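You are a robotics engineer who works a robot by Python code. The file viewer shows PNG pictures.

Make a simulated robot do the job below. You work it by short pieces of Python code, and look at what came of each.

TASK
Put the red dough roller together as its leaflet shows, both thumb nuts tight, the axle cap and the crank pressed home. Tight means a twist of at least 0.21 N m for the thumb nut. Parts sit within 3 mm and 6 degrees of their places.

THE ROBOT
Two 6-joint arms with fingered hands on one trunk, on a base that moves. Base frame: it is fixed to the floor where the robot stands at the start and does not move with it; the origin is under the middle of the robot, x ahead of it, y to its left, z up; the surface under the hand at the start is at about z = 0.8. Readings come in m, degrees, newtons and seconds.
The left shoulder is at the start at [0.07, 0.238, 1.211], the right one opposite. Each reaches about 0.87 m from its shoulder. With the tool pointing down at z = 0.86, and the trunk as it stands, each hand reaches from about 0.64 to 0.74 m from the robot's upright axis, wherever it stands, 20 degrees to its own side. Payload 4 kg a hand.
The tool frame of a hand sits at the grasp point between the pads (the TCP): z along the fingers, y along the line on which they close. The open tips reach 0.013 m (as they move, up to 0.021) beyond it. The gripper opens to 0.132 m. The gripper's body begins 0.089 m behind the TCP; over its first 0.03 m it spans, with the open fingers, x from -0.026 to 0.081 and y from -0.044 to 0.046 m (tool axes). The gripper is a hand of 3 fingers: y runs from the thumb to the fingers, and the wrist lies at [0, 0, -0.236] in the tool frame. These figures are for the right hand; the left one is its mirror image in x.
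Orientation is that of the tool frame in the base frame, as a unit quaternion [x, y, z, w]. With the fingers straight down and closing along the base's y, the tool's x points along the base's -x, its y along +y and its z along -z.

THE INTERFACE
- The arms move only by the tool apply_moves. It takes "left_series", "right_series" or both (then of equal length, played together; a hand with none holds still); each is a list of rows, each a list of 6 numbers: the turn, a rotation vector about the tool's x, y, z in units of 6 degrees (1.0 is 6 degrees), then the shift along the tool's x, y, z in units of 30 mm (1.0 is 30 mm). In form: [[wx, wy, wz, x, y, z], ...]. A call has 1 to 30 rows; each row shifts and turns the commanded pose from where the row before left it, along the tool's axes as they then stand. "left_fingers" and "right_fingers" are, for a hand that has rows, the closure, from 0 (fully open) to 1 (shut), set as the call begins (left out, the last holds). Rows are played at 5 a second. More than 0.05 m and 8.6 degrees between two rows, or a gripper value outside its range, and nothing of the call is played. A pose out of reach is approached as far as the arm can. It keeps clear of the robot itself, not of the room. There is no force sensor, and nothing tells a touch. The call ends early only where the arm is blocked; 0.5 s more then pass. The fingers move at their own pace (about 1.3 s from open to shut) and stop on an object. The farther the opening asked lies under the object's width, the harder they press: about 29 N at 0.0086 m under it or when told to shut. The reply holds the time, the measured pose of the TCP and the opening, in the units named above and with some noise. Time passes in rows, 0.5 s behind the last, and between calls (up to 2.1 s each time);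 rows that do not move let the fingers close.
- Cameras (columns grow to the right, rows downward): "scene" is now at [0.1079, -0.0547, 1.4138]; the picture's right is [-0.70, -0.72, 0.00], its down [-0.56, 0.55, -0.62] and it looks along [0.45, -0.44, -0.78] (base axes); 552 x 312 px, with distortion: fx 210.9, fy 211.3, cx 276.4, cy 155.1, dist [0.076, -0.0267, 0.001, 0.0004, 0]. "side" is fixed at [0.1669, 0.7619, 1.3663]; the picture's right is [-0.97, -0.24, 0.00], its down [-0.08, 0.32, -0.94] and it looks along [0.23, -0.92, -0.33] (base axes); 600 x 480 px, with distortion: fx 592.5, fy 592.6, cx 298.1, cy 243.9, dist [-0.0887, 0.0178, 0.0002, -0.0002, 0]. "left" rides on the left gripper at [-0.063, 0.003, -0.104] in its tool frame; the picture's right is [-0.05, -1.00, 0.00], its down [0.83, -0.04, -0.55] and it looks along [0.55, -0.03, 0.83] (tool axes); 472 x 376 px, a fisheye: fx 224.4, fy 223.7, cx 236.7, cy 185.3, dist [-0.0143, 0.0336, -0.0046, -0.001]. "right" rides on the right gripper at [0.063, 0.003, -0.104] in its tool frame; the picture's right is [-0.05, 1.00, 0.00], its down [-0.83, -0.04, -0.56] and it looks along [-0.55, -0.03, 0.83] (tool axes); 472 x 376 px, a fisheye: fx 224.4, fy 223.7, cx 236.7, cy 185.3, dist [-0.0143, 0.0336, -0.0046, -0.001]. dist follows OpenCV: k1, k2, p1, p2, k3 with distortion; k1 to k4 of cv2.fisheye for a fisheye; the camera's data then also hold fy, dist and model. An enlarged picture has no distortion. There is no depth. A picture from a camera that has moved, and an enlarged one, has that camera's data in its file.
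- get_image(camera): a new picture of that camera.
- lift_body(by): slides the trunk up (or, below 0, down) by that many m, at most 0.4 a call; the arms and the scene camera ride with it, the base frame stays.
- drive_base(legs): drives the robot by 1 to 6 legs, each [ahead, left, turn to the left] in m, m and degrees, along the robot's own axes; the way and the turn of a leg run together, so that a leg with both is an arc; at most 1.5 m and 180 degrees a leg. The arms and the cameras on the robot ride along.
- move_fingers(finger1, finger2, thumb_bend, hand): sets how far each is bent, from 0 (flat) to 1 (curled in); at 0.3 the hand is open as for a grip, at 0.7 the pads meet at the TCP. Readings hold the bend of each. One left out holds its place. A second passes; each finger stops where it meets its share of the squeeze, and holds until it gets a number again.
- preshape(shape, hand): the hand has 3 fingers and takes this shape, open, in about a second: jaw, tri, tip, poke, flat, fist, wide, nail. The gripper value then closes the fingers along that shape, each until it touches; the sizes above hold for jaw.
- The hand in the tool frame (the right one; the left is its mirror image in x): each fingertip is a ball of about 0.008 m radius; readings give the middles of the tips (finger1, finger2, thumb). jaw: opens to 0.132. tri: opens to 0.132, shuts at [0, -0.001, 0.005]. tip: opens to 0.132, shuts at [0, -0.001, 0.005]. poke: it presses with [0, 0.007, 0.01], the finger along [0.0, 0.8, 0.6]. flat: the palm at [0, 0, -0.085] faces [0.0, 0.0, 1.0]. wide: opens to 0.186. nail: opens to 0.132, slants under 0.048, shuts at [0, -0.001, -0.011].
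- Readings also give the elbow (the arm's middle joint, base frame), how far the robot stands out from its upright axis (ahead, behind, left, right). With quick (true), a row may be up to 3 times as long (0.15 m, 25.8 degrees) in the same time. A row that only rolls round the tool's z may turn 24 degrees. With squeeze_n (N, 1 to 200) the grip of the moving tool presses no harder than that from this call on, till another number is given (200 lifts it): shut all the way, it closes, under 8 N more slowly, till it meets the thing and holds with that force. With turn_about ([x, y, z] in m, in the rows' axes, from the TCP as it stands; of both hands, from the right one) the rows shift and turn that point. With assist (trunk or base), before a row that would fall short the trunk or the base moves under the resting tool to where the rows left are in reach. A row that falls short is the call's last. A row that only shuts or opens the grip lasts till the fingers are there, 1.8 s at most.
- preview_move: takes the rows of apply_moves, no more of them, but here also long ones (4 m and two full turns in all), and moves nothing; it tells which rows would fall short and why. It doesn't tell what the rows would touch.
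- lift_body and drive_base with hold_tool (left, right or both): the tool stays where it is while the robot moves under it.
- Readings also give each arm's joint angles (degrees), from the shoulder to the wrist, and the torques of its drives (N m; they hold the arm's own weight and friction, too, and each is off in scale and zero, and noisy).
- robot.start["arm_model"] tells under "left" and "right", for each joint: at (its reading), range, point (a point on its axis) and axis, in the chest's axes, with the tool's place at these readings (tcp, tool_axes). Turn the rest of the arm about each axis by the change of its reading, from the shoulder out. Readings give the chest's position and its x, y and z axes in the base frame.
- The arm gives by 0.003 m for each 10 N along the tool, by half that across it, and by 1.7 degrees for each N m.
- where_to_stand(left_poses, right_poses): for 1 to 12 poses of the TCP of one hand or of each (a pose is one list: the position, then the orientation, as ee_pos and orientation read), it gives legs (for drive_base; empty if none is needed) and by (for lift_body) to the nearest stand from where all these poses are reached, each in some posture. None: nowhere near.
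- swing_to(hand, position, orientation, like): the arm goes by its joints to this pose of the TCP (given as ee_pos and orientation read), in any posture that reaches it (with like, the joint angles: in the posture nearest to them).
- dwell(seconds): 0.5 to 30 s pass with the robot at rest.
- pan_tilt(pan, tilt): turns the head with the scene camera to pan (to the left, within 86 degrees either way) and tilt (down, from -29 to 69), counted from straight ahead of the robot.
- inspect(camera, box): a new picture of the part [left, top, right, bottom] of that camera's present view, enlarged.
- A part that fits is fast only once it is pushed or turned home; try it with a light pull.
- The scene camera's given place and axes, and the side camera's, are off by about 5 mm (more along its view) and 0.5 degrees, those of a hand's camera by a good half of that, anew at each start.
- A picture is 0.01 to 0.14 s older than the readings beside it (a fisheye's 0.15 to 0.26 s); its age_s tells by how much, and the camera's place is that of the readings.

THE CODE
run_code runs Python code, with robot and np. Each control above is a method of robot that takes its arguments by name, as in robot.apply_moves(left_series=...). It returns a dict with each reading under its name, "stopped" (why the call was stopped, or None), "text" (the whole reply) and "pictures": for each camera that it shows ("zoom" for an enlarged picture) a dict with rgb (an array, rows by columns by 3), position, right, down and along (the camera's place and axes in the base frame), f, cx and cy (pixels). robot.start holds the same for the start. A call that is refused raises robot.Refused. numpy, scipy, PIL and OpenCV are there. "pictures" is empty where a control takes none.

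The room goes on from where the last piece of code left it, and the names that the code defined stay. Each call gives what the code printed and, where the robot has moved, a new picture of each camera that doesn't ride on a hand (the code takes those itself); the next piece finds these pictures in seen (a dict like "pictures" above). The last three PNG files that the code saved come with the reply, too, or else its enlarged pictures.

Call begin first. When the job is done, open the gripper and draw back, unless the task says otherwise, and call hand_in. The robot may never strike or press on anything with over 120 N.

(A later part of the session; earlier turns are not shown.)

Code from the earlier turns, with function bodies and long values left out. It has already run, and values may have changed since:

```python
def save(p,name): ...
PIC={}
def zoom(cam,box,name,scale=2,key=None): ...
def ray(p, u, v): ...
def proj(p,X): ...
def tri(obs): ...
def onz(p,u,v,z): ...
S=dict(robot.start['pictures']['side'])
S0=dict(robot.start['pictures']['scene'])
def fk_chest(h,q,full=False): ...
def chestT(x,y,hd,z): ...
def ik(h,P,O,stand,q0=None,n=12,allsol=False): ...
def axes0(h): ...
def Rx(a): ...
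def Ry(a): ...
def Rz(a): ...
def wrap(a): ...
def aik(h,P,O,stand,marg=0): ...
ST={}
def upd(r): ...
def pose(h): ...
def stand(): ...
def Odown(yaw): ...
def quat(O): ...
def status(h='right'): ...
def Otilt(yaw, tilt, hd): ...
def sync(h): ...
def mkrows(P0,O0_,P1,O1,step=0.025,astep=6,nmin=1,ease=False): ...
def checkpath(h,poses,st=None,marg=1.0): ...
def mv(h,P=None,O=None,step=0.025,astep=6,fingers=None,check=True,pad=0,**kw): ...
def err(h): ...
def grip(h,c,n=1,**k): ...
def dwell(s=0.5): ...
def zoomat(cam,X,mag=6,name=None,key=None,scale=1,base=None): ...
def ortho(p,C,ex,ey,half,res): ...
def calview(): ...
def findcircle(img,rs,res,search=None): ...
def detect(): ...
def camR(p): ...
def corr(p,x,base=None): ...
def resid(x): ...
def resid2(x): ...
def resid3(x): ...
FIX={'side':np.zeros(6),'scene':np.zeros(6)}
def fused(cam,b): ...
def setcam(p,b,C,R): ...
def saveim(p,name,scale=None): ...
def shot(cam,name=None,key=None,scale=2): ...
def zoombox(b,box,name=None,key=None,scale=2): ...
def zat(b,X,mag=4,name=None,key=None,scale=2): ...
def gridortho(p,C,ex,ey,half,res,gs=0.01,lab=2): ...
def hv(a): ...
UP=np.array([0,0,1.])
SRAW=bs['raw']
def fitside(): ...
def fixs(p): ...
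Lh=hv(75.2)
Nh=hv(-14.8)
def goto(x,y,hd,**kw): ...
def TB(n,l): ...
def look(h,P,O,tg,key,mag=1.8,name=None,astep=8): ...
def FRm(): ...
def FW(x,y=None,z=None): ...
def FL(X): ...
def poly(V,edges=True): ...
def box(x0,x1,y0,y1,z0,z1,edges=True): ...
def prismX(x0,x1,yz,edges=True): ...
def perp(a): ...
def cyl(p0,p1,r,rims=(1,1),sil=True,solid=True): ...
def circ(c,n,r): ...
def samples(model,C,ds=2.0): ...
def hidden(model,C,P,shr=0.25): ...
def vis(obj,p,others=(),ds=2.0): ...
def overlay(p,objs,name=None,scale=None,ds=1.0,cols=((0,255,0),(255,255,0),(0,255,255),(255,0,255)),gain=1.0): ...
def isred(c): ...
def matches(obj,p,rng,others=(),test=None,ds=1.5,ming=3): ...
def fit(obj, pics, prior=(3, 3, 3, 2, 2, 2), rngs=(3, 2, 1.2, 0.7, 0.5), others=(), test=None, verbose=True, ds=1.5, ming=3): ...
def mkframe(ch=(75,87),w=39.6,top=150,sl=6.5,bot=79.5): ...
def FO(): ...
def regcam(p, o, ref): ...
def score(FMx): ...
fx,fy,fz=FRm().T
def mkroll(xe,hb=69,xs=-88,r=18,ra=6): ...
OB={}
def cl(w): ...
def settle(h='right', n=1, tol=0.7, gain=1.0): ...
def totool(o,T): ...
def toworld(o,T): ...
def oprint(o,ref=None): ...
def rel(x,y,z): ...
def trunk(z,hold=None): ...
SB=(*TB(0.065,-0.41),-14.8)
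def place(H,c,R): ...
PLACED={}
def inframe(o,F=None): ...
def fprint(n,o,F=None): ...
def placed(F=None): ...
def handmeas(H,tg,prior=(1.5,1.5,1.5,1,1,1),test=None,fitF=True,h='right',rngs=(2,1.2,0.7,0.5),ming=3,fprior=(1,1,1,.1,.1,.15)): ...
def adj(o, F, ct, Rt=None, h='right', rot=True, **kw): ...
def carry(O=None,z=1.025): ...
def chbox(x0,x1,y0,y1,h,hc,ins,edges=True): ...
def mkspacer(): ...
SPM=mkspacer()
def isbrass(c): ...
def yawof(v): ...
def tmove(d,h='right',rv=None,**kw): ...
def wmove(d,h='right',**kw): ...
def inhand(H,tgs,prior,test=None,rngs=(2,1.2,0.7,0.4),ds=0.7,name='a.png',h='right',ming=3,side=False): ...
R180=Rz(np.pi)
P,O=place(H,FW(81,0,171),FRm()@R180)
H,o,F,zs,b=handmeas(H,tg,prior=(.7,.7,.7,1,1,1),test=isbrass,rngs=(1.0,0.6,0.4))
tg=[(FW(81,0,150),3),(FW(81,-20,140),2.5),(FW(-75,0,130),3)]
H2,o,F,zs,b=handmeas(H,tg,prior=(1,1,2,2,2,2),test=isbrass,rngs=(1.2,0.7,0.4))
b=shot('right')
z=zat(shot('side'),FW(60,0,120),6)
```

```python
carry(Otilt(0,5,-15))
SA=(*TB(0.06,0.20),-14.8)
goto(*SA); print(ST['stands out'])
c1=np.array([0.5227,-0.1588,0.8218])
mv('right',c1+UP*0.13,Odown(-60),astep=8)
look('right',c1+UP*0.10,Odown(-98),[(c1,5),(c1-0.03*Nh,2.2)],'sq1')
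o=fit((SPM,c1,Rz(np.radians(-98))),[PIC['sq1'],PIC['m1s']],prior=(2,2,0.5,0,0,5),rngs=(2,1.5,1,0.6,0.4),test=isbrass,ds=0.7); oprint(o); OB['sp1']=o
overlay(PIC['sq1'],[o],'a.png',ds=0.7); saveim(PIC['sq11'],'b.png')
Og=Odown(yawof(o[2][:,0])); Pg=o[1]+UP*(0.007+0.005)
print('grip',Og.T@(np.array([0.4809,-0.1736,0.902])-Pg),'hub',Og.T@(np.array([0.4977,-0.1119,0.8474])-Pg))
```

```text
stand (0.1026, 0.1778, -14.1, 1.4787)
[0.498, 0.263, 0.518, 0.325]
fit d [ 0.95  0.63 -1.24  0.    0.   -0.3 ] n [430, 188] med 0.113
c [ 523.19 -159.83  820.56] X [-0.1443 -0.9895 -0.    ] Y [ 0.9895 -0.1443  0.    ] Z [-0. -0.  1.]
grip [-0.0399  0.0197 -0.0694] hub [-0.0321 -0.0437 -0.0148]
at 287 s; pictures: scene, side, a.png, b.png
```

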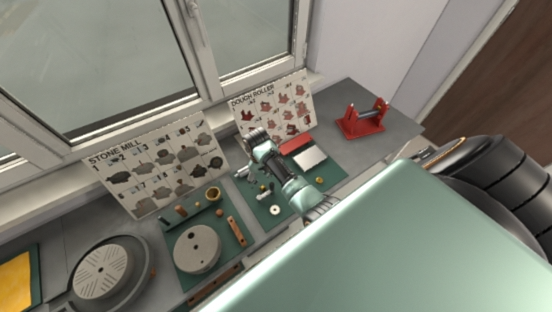

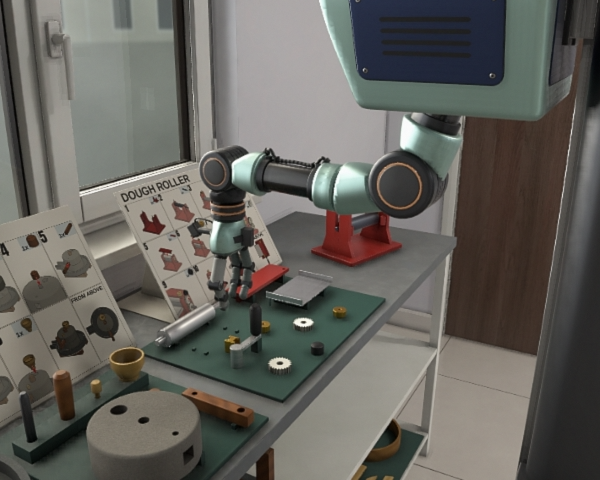

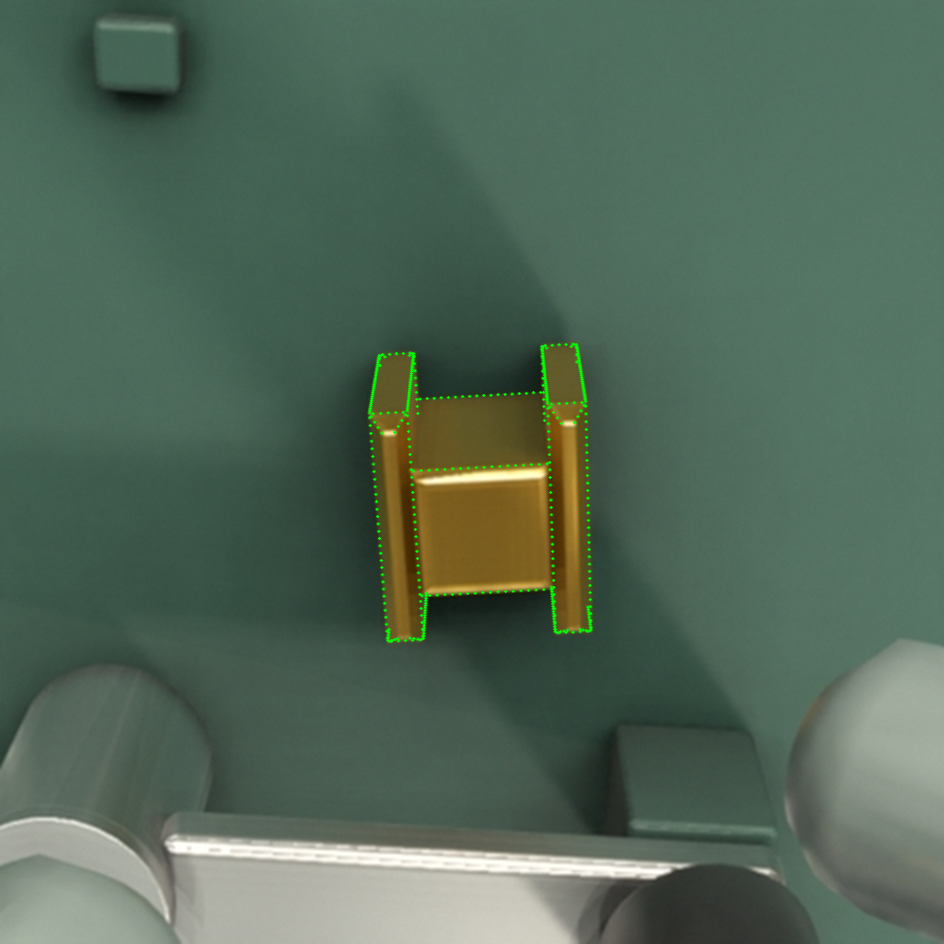

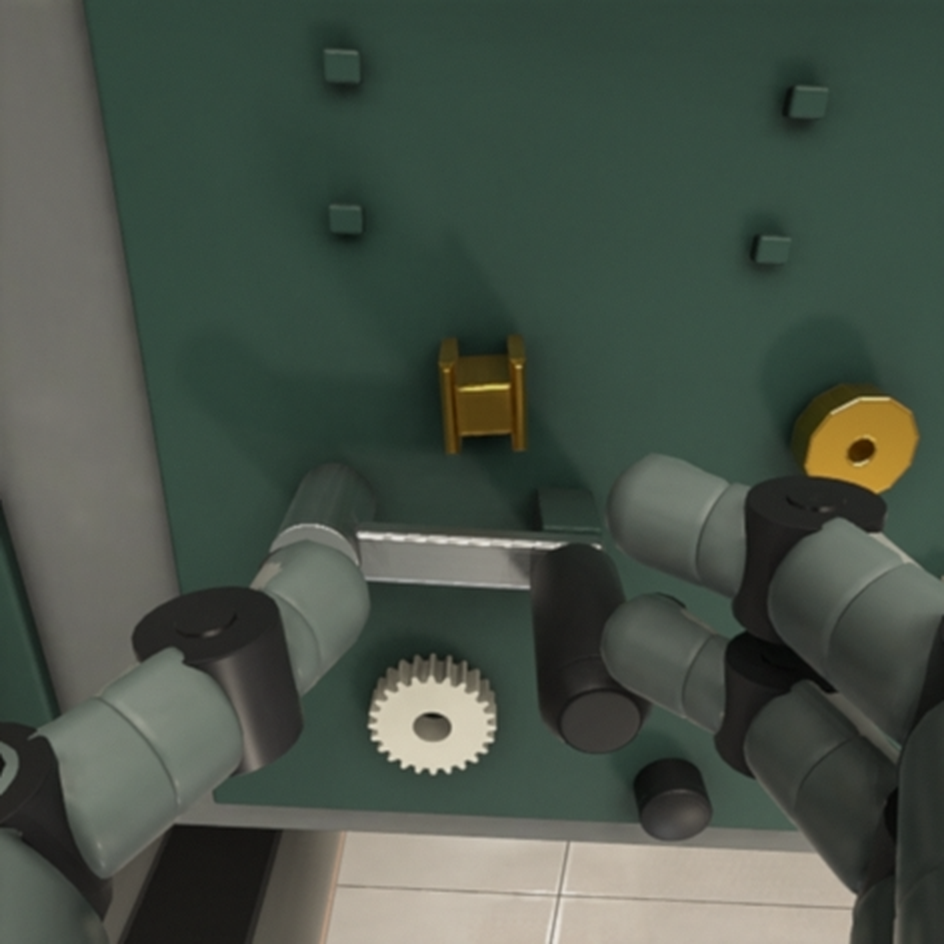

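```python
o=(o[0],np.array([0.5230,-0.1594,0.8218]),o[2]); Pg=o[1]+UP*0.012
mv('right',Pg+UP*0.085,Og,fingers=cl(0.033)); mv('right',Pg+UP*0.016,Og,step=0.01); dwell()
b=shot('right'); z1=zat(b,o[1],4); o2=fit(o,[z1],prior=(1.5,1.5,.7,0,0,1),rngs=(2,1.5,1,0.6,0.4),test=isbrass,ds=0.7)
Ht=totool(o2,b['tool']); oprint(Ht); d=Ht[1]*1e3-np.array([0,-1.0,12])
assert np.abs(d[:2]).max()<3
tmove([d[0],d[1],0]); tmove([0,0,d[2]],step=0.006)
grip('right',1.0,2,squeeze_n=14); dwell(0.5); print(ST['right_gripper_width'],ST['right_fingertips'])
wmove([0,0,25],step=0.008)
H=(SPM,np.array([0,-0.0013,0.0115]),Ht[2])
H,o,zs,b=inhand(H,[((0,0,0),4)],(2,2,2,4,4,4),isbrass)
wmove([0,0,70],step=0.012)
```

```text
fit d [ 0.86  0.79 -0.3  -0.    0.   -0.19] n [423] med 0.083
c [-0.29  0.01 27.92] X [-0.0079  1.      0.0024] Y [1.     0.0079 0.0006] Z [ 0.0006  0.0024 -1.    ]
0.0163 [[0.0124, 0.0142, 0.0044], [-0.0124, 0.0129, 0.0045], [0.001, -0.0182, 0.0043]]
fit d [-0.38  0.05  0.45 -1.12  1.46  0.35] n [389] med 0.078
c [ 0.05 -1.68 11.05] X [-0.002   0.9996  0.028 ] Y [0.9998 0.0014 0.02  ] Z [ 0.02    0.028  -0.9994]
at 297 s; pictures: scene, side, a.png
```

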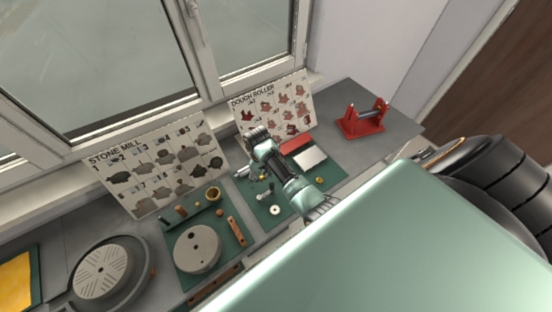

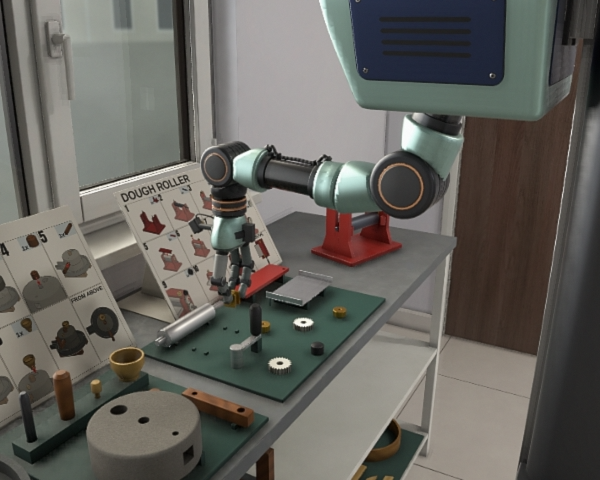

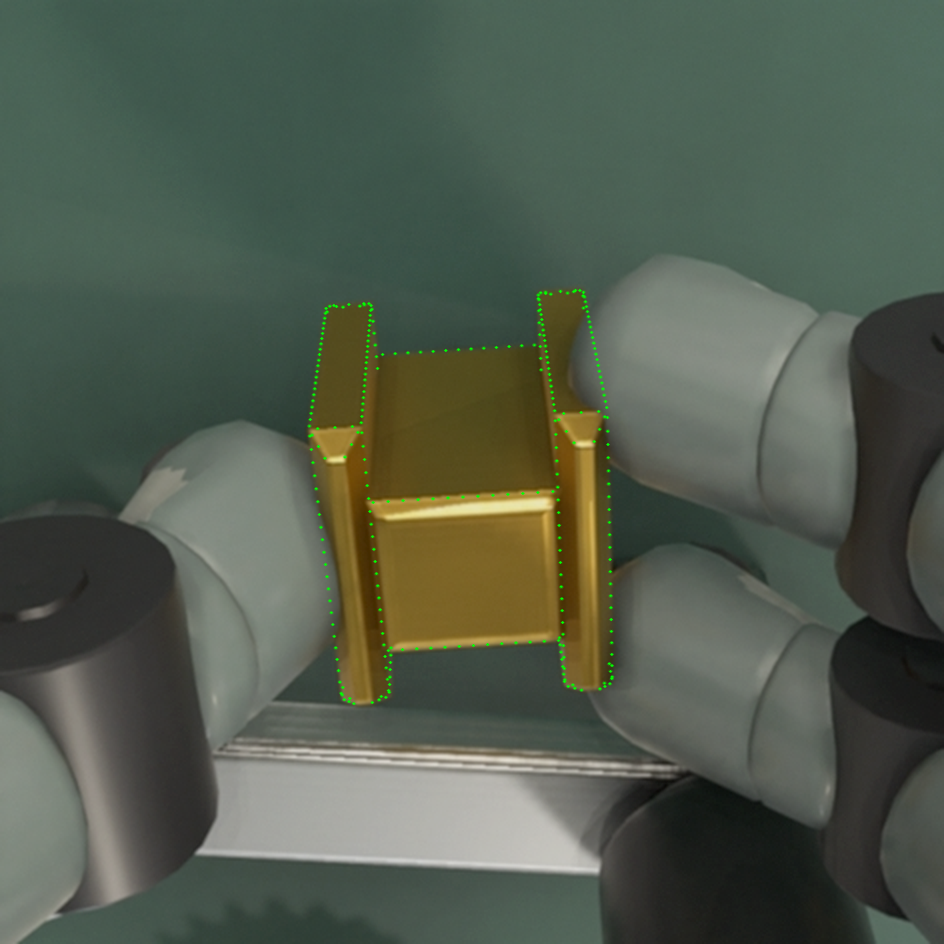

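```python
carry(Otilt(-100,5,-15))
SB2=(*TB(0.07,-0.33),-14.8)
goto(*SB2)
I3=np.eye(3)
P,O=place(H,FW(-81,0,200),FRm()); mv('right',P,O,step=0.02,astep=8)
P,O=place(H,FW(-81,0,171),FRm()); mv('right',P,O,step=0.01)
tg=[(FW(-81,0,160),3),(FW(-81,20,140),2.5),(FW(75,0,130),3)]
H,o,F,zs,b=handmeas(H,tg,prior=(1,1,1,2,2,2),test=isbrass,rngs=(1.2,0.7,0.4)); oprint(H)
adj(o,F,(-81,0,166.5),I3)
H,o,F,zs,b=handmeas(H,tg,prior=(.7,.7,.7,1,1,1),test=isbrass,rngs=(1.0,0.6,0.4))
overlay(zs[0],[o,F],'a.png',ds=1,gain=1.2)
z=zat(shot('side'),FW(-60,0,150),6); overlay(z,[o,F],'c.png',ds=2)
```

```text
stand (-0.0094, -0.3319, -14.5, 1.4793)
fit d [-0.22  0.18 -0.35  0.61 -0.53  0.63] n [170, 175, 165] med 0.133
fit d [-0.37 -0.14 -0.46 -0.06  0.09  0.11] n [143, 149, 475] med 0.173
part in frame [-80.98  -0.32 170.61] X [0.9998 0.0114 0.0139] Z [-0.0138 -0.0114  0.9998]
tool-cmd [ 0.13 -0.62 -0.37]
c [ 0.23 -1.91 11.4 ] X [0.0092 0.9998 0.0188] Y [ 0.9999 -0.0094  0.0091] Z [ 0.0093  0.0187 -0.9998]
fit d [-0.02 -0.02 -0.01  0.09 -0.09  0.09] n [159, 167, 157] med 0.133
fit d [-0.53 -0.25  0.38 -0.01  0.15  0.12] n [165, 164, 498] med 0.151
part in frame [-80.69  -0.01 165.98] X [ 1.     -0.0018 -0.0012] Z [ 0.0012 -0.002   1.    ]
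tool-cmd [ 0.48 -0.9   0.03]
at 308 s; pictures: scene, side, a.png, c.png
```

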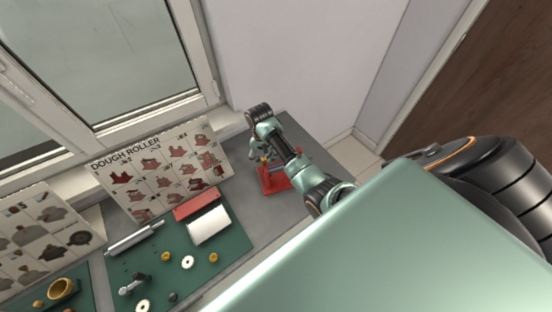

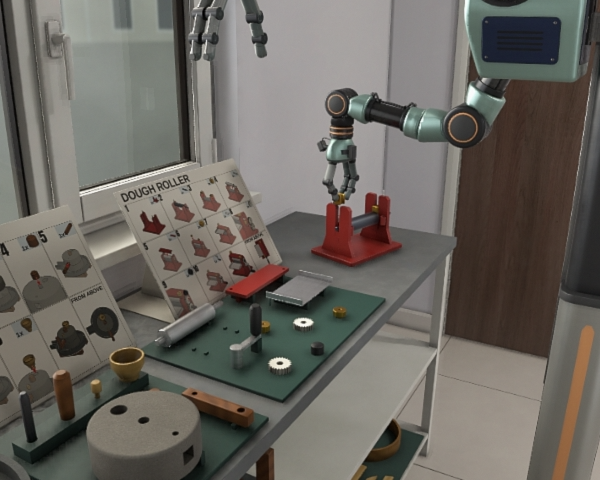

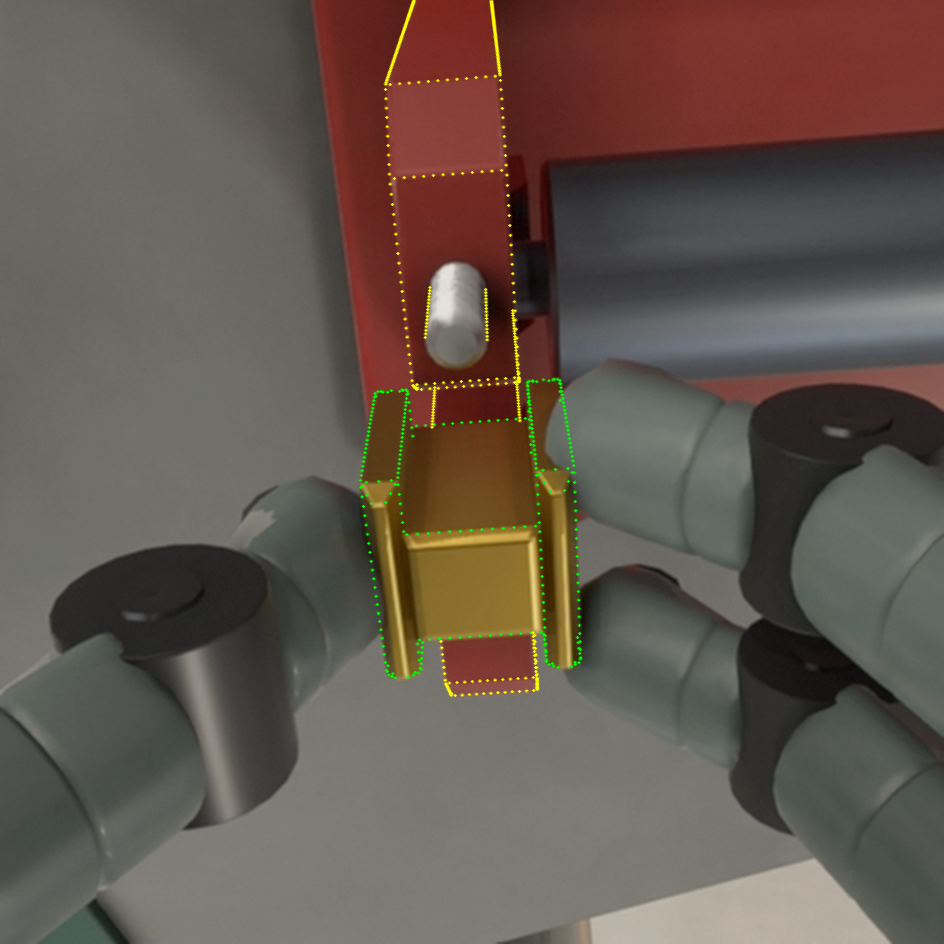

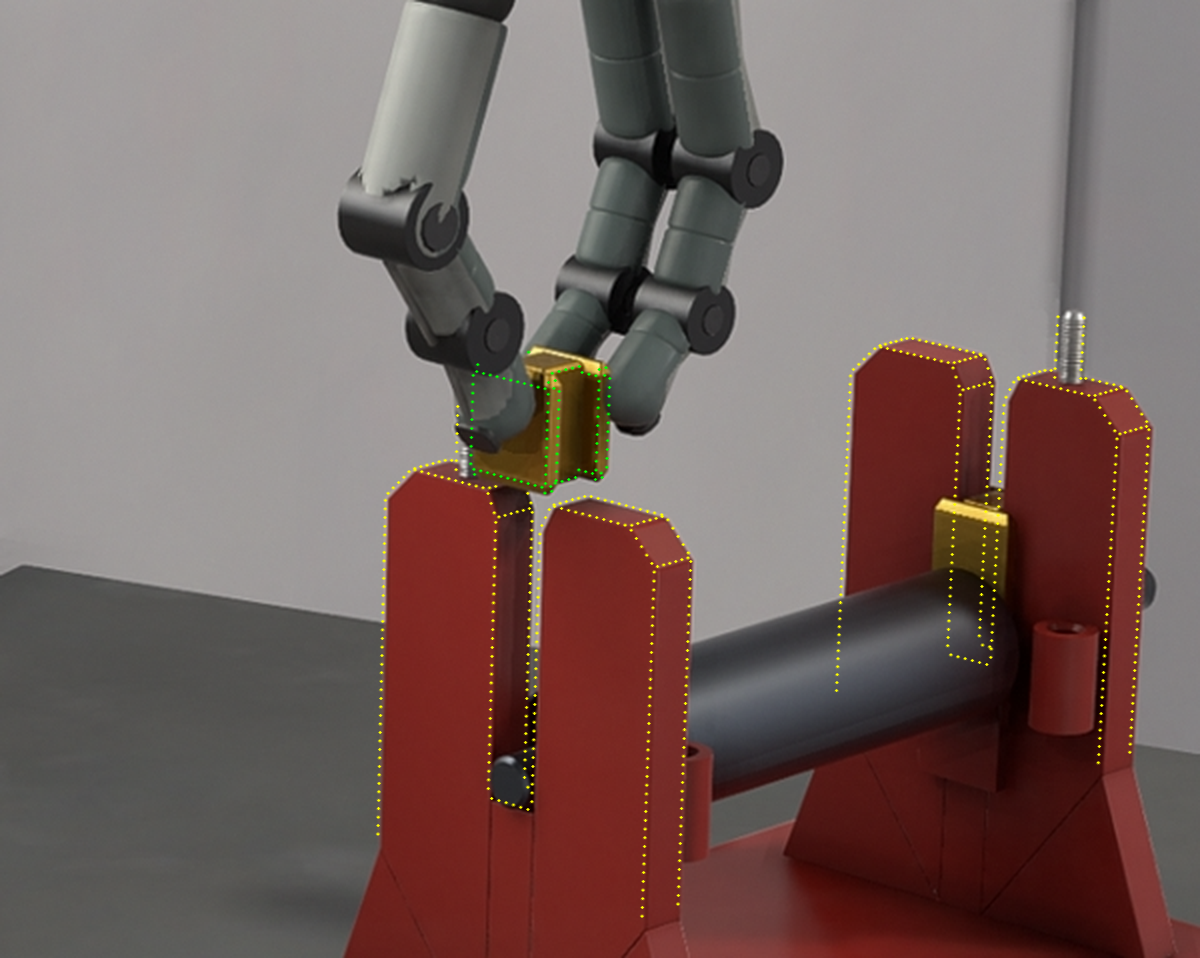

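```python
adj(o,F,(-81,0,164.5),I3,rot=False)
wmove([0,0,-16],step=0.002)
tg=[(FW(-81,0,150),3),(FW(-81,20,140),2.5),(FW(75,0,130),3)]
H2,o,F,zs,b=handmeas(H,tg,prior=(1,1,2,2,2,2),test=isbrass,rngs=(1.2,0.7,0.4)); oprint(H2)
overlay(zs[0],[o,F],'a.png',ds=1,gain=1.2)
c,_=inframe(o,F); assert abs(c[2]-148.5)<1.5 and abs(c[0]+81)<0.8
wmove([0,0,-22],step=0.004); dwell(); print(err('right'),ST['right_fingertips'])
wmove([0,0,-19.5],step=0.003); dwell(); print(err('right'),ST['right_fingertips'])
grip('right',cl(0.036),2); dwell()
wmove([0,0,90],step=0.012)
PLACED['spn']=(SPM,np.array([-81,0,105.25]),np.eye(3))
z=zat(shot('side'),FW(-20,0,120),6); F=fit(FO(),[z],prior=(1,1,1,.1,.1,.2),others=placed(),test=isred); overlay(z,[F]+placed(F),'c.png',ds=3)
for i in(1,2): fprint('sp',fit(placed(F)[i],[z],prior=(.3,.3,2,0,0,0),others=[F,placed(F)[0]],test=isbrass,ds=0.7,rngs=(1.5,1,.6)),F)
```

```text
fit d [-0.04 -0.46 -0.26  0.04  0.02  0.11] n [149, 149, 0] med 0.081
fit d [0.58 0.1  0.13 0.04 0.15 0.08] n [144, 142, 339] med 0.113
part in frame [-81.27  -0.06 148.25] X [ 1.      0.0014 -0.0019] Z [0.0019 0.0001 1.    ]
tool-cmd [ 1.32 -0.19 -0.2 ]
c [-0.26 -1.97 11.67] X [0.0126 0.9998 0.0174] Y [ 0.9999 -0.0128  0.0066] Z [ 0.0068  0.0174 -0.9998]
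(array([-1.34, -0.43, -0.79]), array([ 0.09, -0.13,  0.03])) [[0.0124, 0.0142, 0.0044], [-0.0124, 0.0129, 0.0045], [0.001, -0.0182, 0.0043]]
(array([-0.44, -0.93, -0.09]), array([ 0.12, -0.02,  0.03])) [[0.0124, 0.0142, 0.0044], [-0.0124, 0.0129, 0.0045], [0.001, -0.0182, 0.0043]]
fit d [ 0.57 -0.39 -0.09  0.02 -0.   -0.08] n [665] med 0.144
fit d [ 0.24 -0.33 -0.72  0.    0.    0.  ] n [108] med 0.072
sp in frame [ 81.24  -0.33 104.53] X [ 1.  0. -0.] Z [ 0. -0.  1.]
fit d [-0.13  0.08 -0.66  0.    0.    0.  ] n [189] med 0.086
sp in frame [-81.13   0.08 104.59] X [ 1.  0. -0.] Z [ 0. -0.  1.]
at 319 s; pictures: scene, side, a.png, c.png
```

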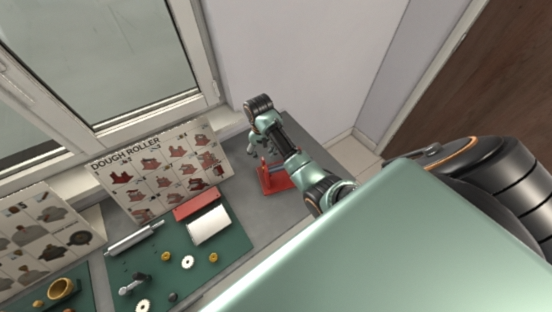

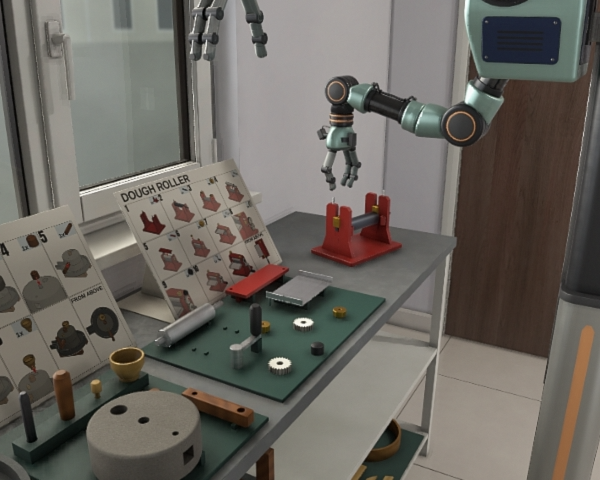

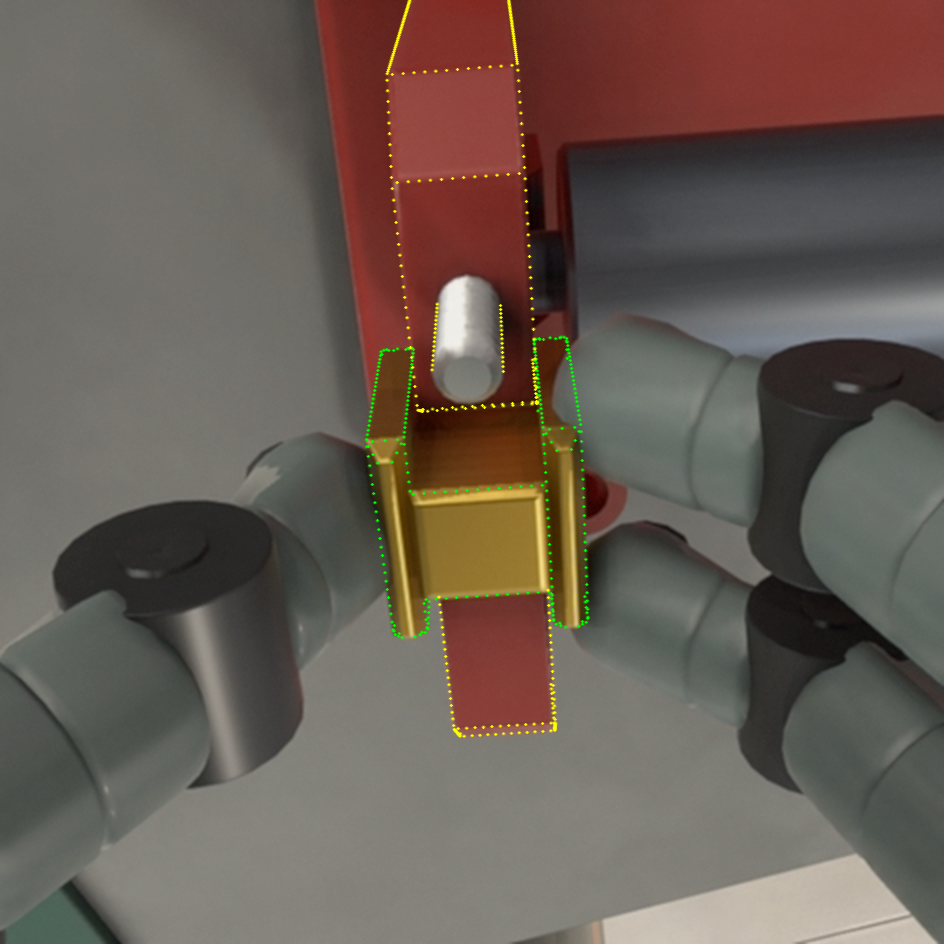

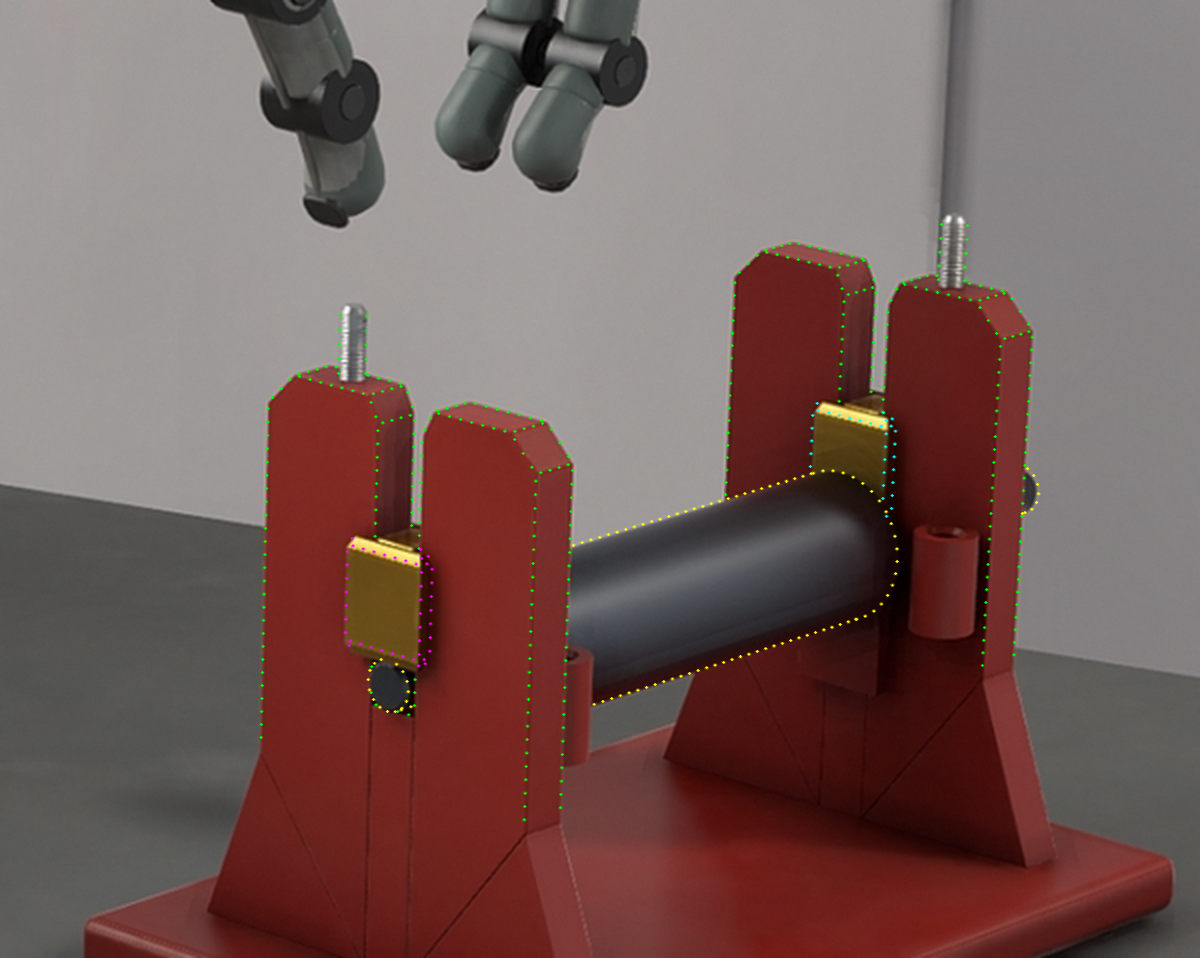

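```python
for k in('spf','spn'): PLACED[k][1][2]=104.6
PLACED['dark'][1][2]=85.1
X1,e=tri([(PIC['r1'],697,552),(PIC['m1z'],606,588)]); print(X1,e,X1@Nh,X1@Lh)
X2,e=tri([(dict(S0,s=1),171.5,56.5),(corr(dict(S,s=1),FIX['side'],SRAW),110,182)]); print(X2,e,X2@Nh,X2@Lh)
print(onz(PIC['r1'],697,552,0.806)@Nh,OB['silver'][1]@Nh,OB['silver'][1]@Lh)
carry(Otilt(-15,8,-15))
goto(*TB(0.075,0.20),-14.8)
trunk(1.41)
o=OB['silver']; yawd=yawof(o[2][:,1])
Og=Otilt(yawd,8,yawd); Pg=o[1]+o[2][:,0]*0.002-UP*0.0005-0.005*Og[:,2]
print(aik('right',Pg,Og,stand()))
mv('right',Pg-Og[:,2]*0.10,Og,fingers=cl(0.045)); mv('right',Pg-Og[:,2]*0.035,Og,step=0.012); dwell()
b=shot('right'); zs=[zat(b,o[1]+0.03*o[2][:,0],2),zat(b,o[1]-0.06*o[2][:,0],3)]
o2=fit(o,zs,prior=(2,2,.5,0,0.1,.5)); Ht=totool(o2,b['tool']); oprint(Ht)
overlay(zs[0],[o2],'a.png',ds=3); zat(shot('side'),Pg+UP*0.03,4,'b.png')
```

```text
[ 0.6733 -0.2414  0.8038] [0.0, 0.0] 0.7126211050713206 -0.06137912998409604
[ 0.822  -0.2851  1.0795] [8.1, 8.1] 0.8675135907419466 -0.06564642584632469
0.7115942537114797 0.6667216959481681 -0.036295389710352635
stand (0.1261, 0.1828, -15.1, 1.48)
[array([ 29.4918,   0.6824,   0.    ,  51.3745,   0.6623, -72.8688,  -0.4309])]
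fit d [-0.69 -0.08  0.12 -0.   -0.1   0.1 ] n [250, 139] med 0.03
c [ 1.24 -0.45 38.74] X [-1.      0.0057  0.0018] Y [0.0059 0.9902 0.1396] Z [-0.001   0.1396 -0.9902]
at 332 s; pictures: scene, side, a.png, b.png
```

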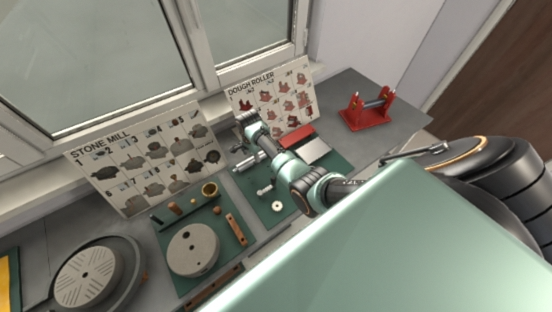

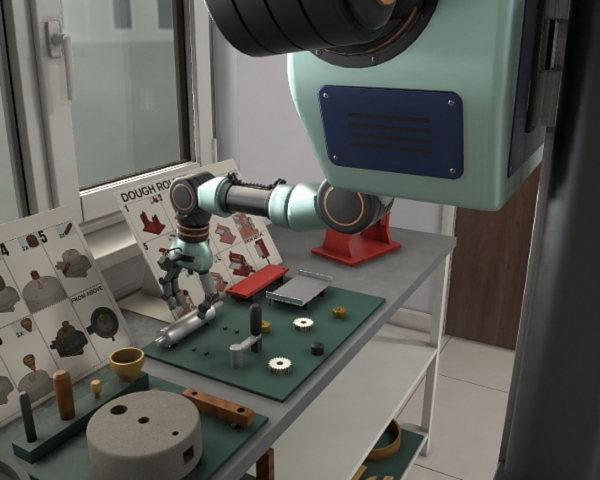

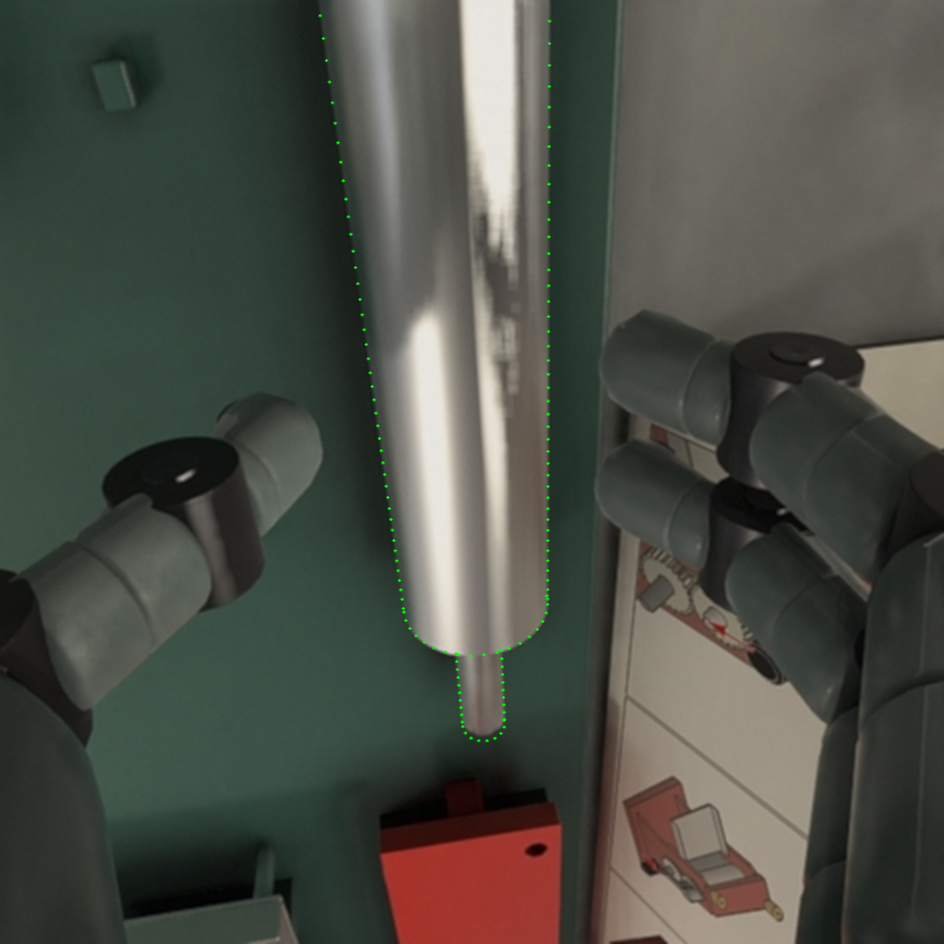

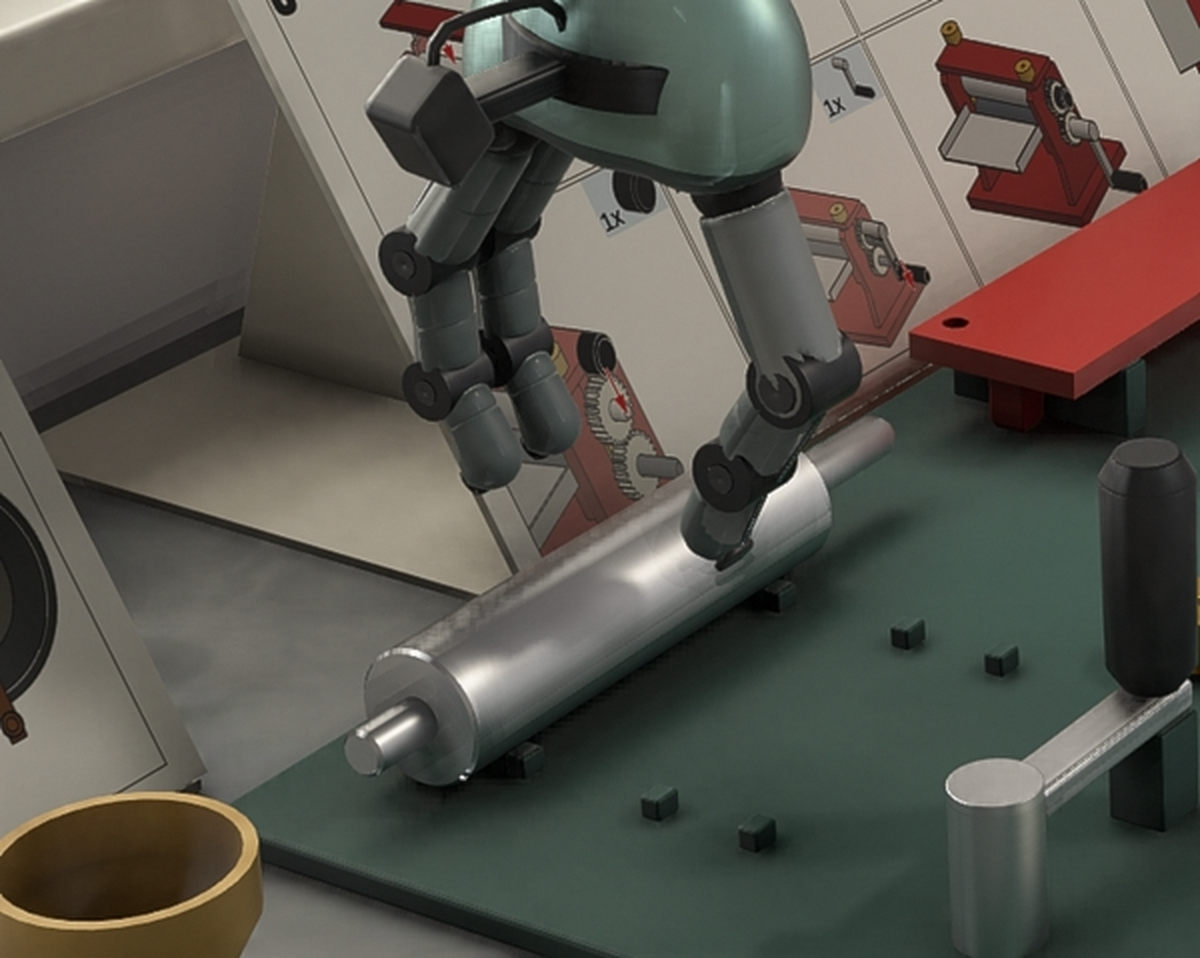

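```python
tmove([0,0,34.7],step=0.008)
grip('right',1.0,2,squeeze_n=25); dwell(0.5); print(ST['right_gripper_width'],ST['right_fingertips'])
wmove([0,0,25],step=0.006)
H=(Ht[0],np.array([0.0015,-0.0002,0.003]),Ht[2])
H,o,zs,b=inhand(H,[((30,0,0),2),((-60,0,0),3)],(2,2,2,0,2,2),ds=1.5,rngs=(3,2,1,.5),side=True)
wmove(list(-Nh*30+UP*80),step=0.015)
trunk(1.48)
carry(Otilt(yawd,8,yawd))
goto(*SB)
Rt=Rx(np.radians(0))
P,O=place(H,FW(0,0,200),FRm()); mv('right',P,O,step=0.015)
P,O=place(H,FW(0,0,173),FRm()); mv('right',P,O,step=0.012)
tg=[(FW(-75,0,160),2.5),(FW(75,0,150),2.5),(FW(0,0,170),2.2)]
H,o,F,zs,b=handmeas(H,tg,prior=(1.5,1.5,1.0,0,.3,1)); oprint(H)
overlay(zs[0],[o,F],'a.png',ds=2,gain=1.3)
z=zat(shot('side'),FW(0,0,140),5); Fs=fit(FO(),[z],prior=(1,1,1,.1,.1,.2),others=placed()+[o],test=isred); os_=fit(o,[z],prior=(1,.5,2,0,1,.2),others=[Fs]); fprint('side',os_,Fs); overlay(z,[os_,Fs],'c.png',ds=3)
```

```text
0.0306 [[0.0122, 0.0238, 0.0049], [-0.0117, 0.0238, 0.0044], [-0.0001, -0.0223, 0.0021]]
fit d [ 0.01  1.31 -0.88 -0.   -0.24 -0.08] n [226, 121, 333] med 0.055
c [1.5  0.98 4.06] X [-1.      0.0049 -0.0025] Y [0.0045 0.9902 0.1396] Z [ 0.0032  0.1396 -0.9902]
stand (-0.0471, -0.4127, -14.9, 1.48)
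fit d [-0.01 -0.65 -0.53 -0.    0.26  0.11] n [131, 189, 226] med 0.031
fit d [-0.33 -0.52  0.57  0.06  0.06 -0.12] n [200, 141, 141] med 0.085
part in frame [  0.7   -0.82 172.4 ] X [ 1.      0.0037 -0.0031] Z [0.0031 0.0041 1.    ]
tool-cmd [ 0.54 -0.85  0.5 ]
c [1.5  0.26 4.49] X [-1.      0.0061  0.0022] Y [0.0064 0.9902 0.1396] Z [-0.0013  0.1396 -0.9902]
fit d [ 0.77 -0.2  -0.16  0.01 -0.01 -0.05] n [592] med 0.142
fit d [ 1.2   0.18 -0.84 -0.    0.16 -0.09] n [356] med 0.101
side in frame [  0.98  -1.09 172.29] X [ 1.      0.0009 -0.0071] Z [0.0071 0.0033 1.    ]
at 351 s; pictures: scene, side, a.png, c.png
```

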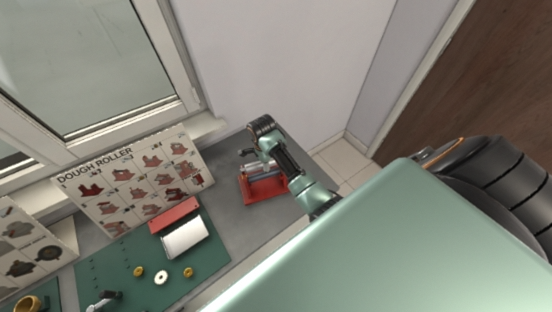

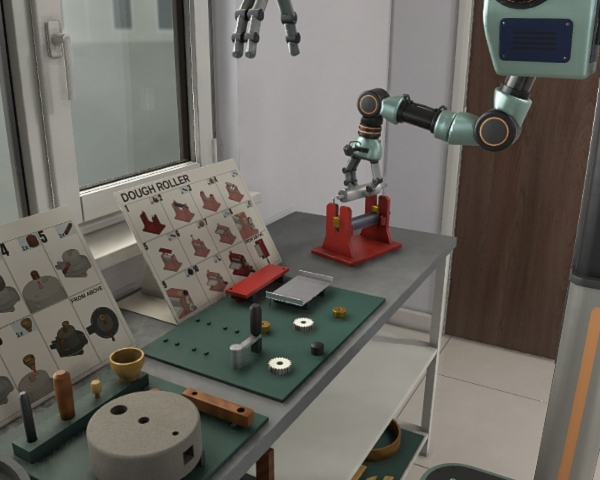

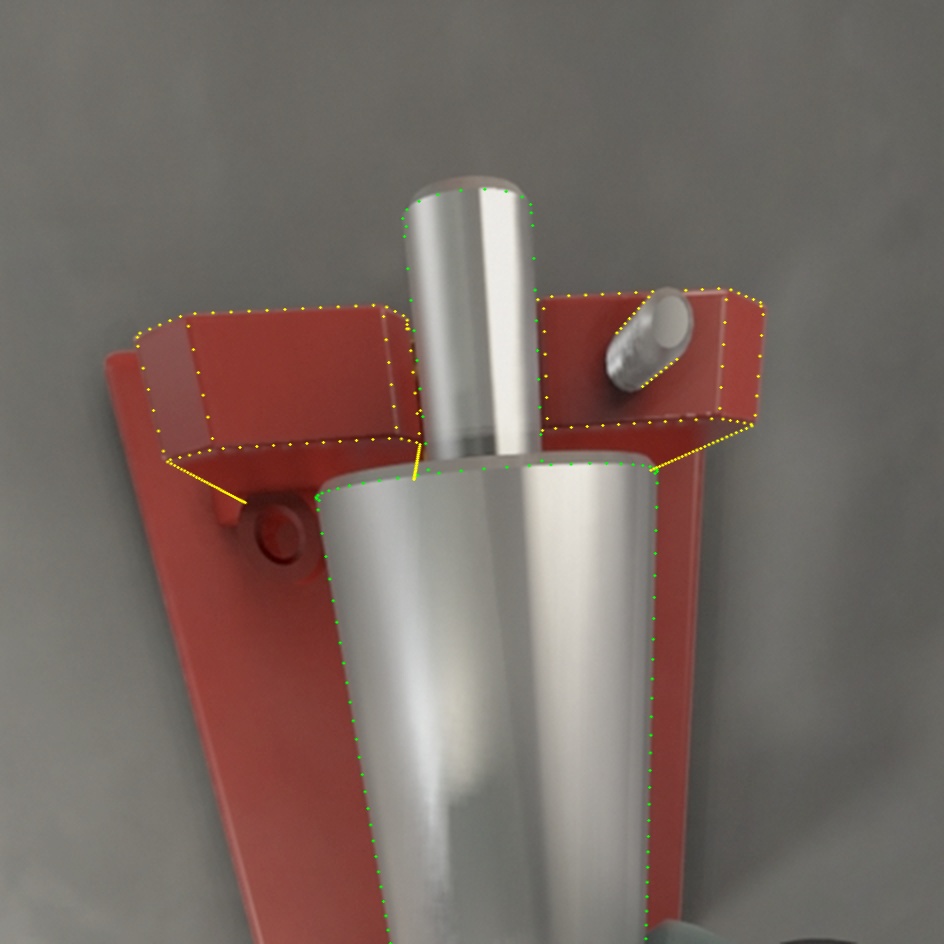

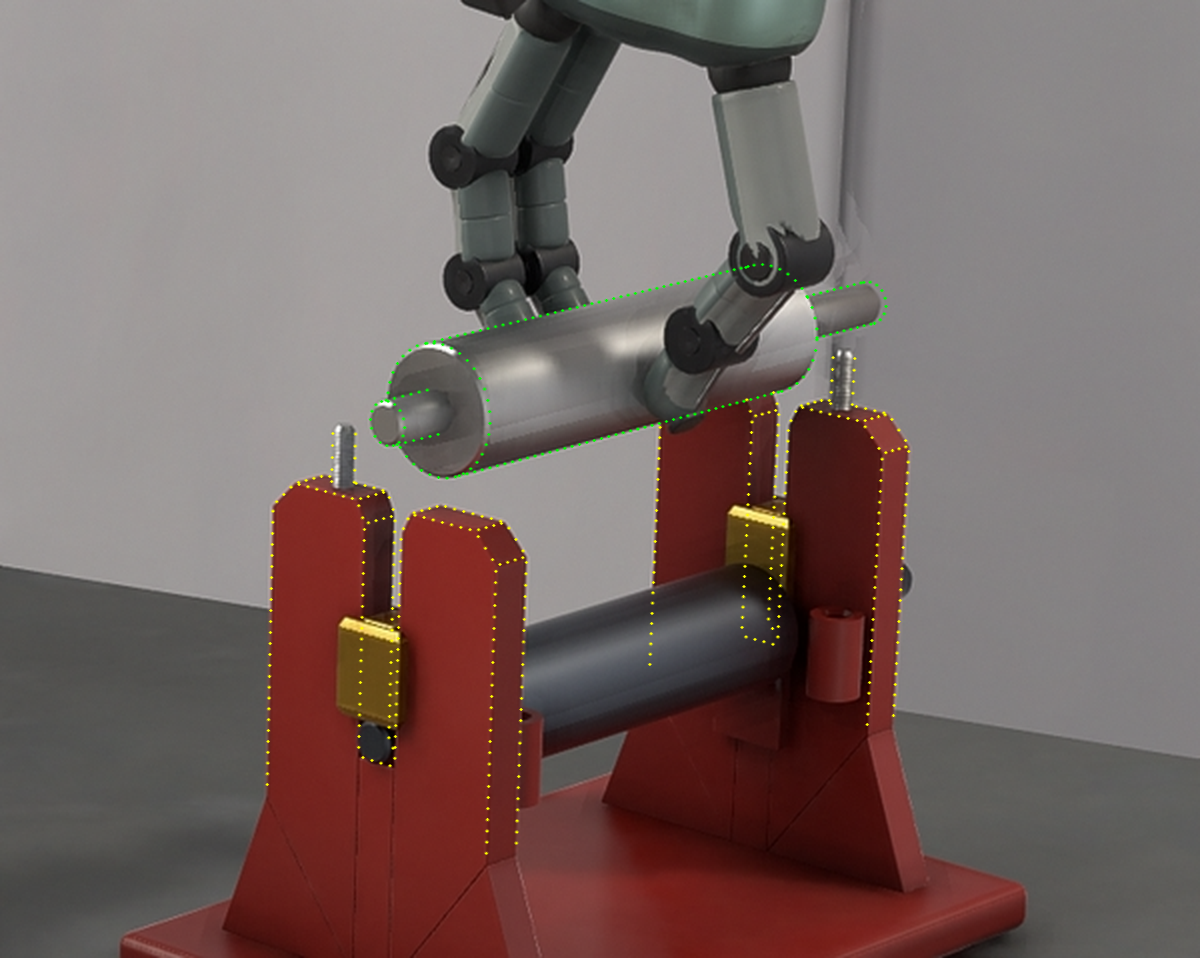

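```python
adj(o,F,(0,0,165)); wmove([0,0,-21],step=0.004)
tg=[(FW(-70,0,150),2.2),(FW(75,0,140),2.5),(FW(0,0,150),2.2)]
H,o,F,zs,b=handmeas(H,tg,prior=(1,1,0.7,0,.3,1))
c,_=inframe(o,F); assert abs(c[2]-144)<2 and abs(c[0])<1.5
adj(o,F,(0,0,132),step=0.004,rot=False); wmove([0,0,-6.5],step=0.002); dwell(); print(ST['right_joint torques'],err('right'))
grip('right',cl(0.05),2); dwell(); print(ST['right_joint torques'],err('right'))
wmove([0,0,80],step=0.015); grip('right',0)
PLACED['silver']=(OB['silver'][0],np.array([0,0,124.5]),np.eye(3))
z=zat(shot('side'),FW(0,0,120),6); F=fit(FO(),[z],prior=(1,1,1,.1,.1,.2),others=placed(),test=isred); overlay(z,[F]+placed(F),'c.png',ds=3)
fprint('silver',fit(placed(F)[3],[z],prior=(1,.3,2,0,.5,0),others=[F]+placed(F)[:3],rngs=(1.5,1,.6)),F)
fprint('dark',fit(placed(F)[0],[z],prior=(1,.3,2,0,.5,0),others=[F]+placed(F)[1:],rngs=(1.5,1,.6)),F)
```

```text
fit d [-0.02 -0.01 -0.01 -0.   -0.01  0.  ] n [149, 173, 235] med 0.038
fit d [ 0.26 -1.09 -0.12 -0.06 -0.01  0.  ] n [221, 197, 196] med 0.084
part in frame [ -0.39  -0.01 143.79] X [ 1.     -0.005  -0.0008] Z [ 0.0008 -0.0037  1.    ]
tool-cmd [ 0.56 -1.12 -0.39]
[11.62, 0.19, 0.31, 8.11, -0.39, 0.58, 0.06] (array([-0.  ,  0.36,  0.21]), array([ 0.05,  0.14, -0.1 ]))
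[8.94, -0.52, 0.27, 6.14, -0.15, -0.07, 0.02] (array([0.3 , 0.46, 0.41]), array([ 0.02, -0.02, -0.25]))
fit d [ 0.81 -0.3  -0.17  0.   -0.01 -0.07] n [584] med 0.107
fit d [ 0.89 -0.12 -0.85 -0.   -0.1  -0.  ] n [219] med 0.114
silver in frame [  0.89  -0.12 123.65] X [ 1.     -0.      0.0018] Z [-0.0018  0.      1.    ]
fit d [ 0.36 -0.08  0.28 -0.   -0.13 -0.  ] n [113] med 0.047
dark in frame [ 0.36 -0.08 85.38] X [ 1.     -0.      0.0022] Z [-0.0022  0.      1.    ]
at 361 s; pictures: scene, side, c.png
```

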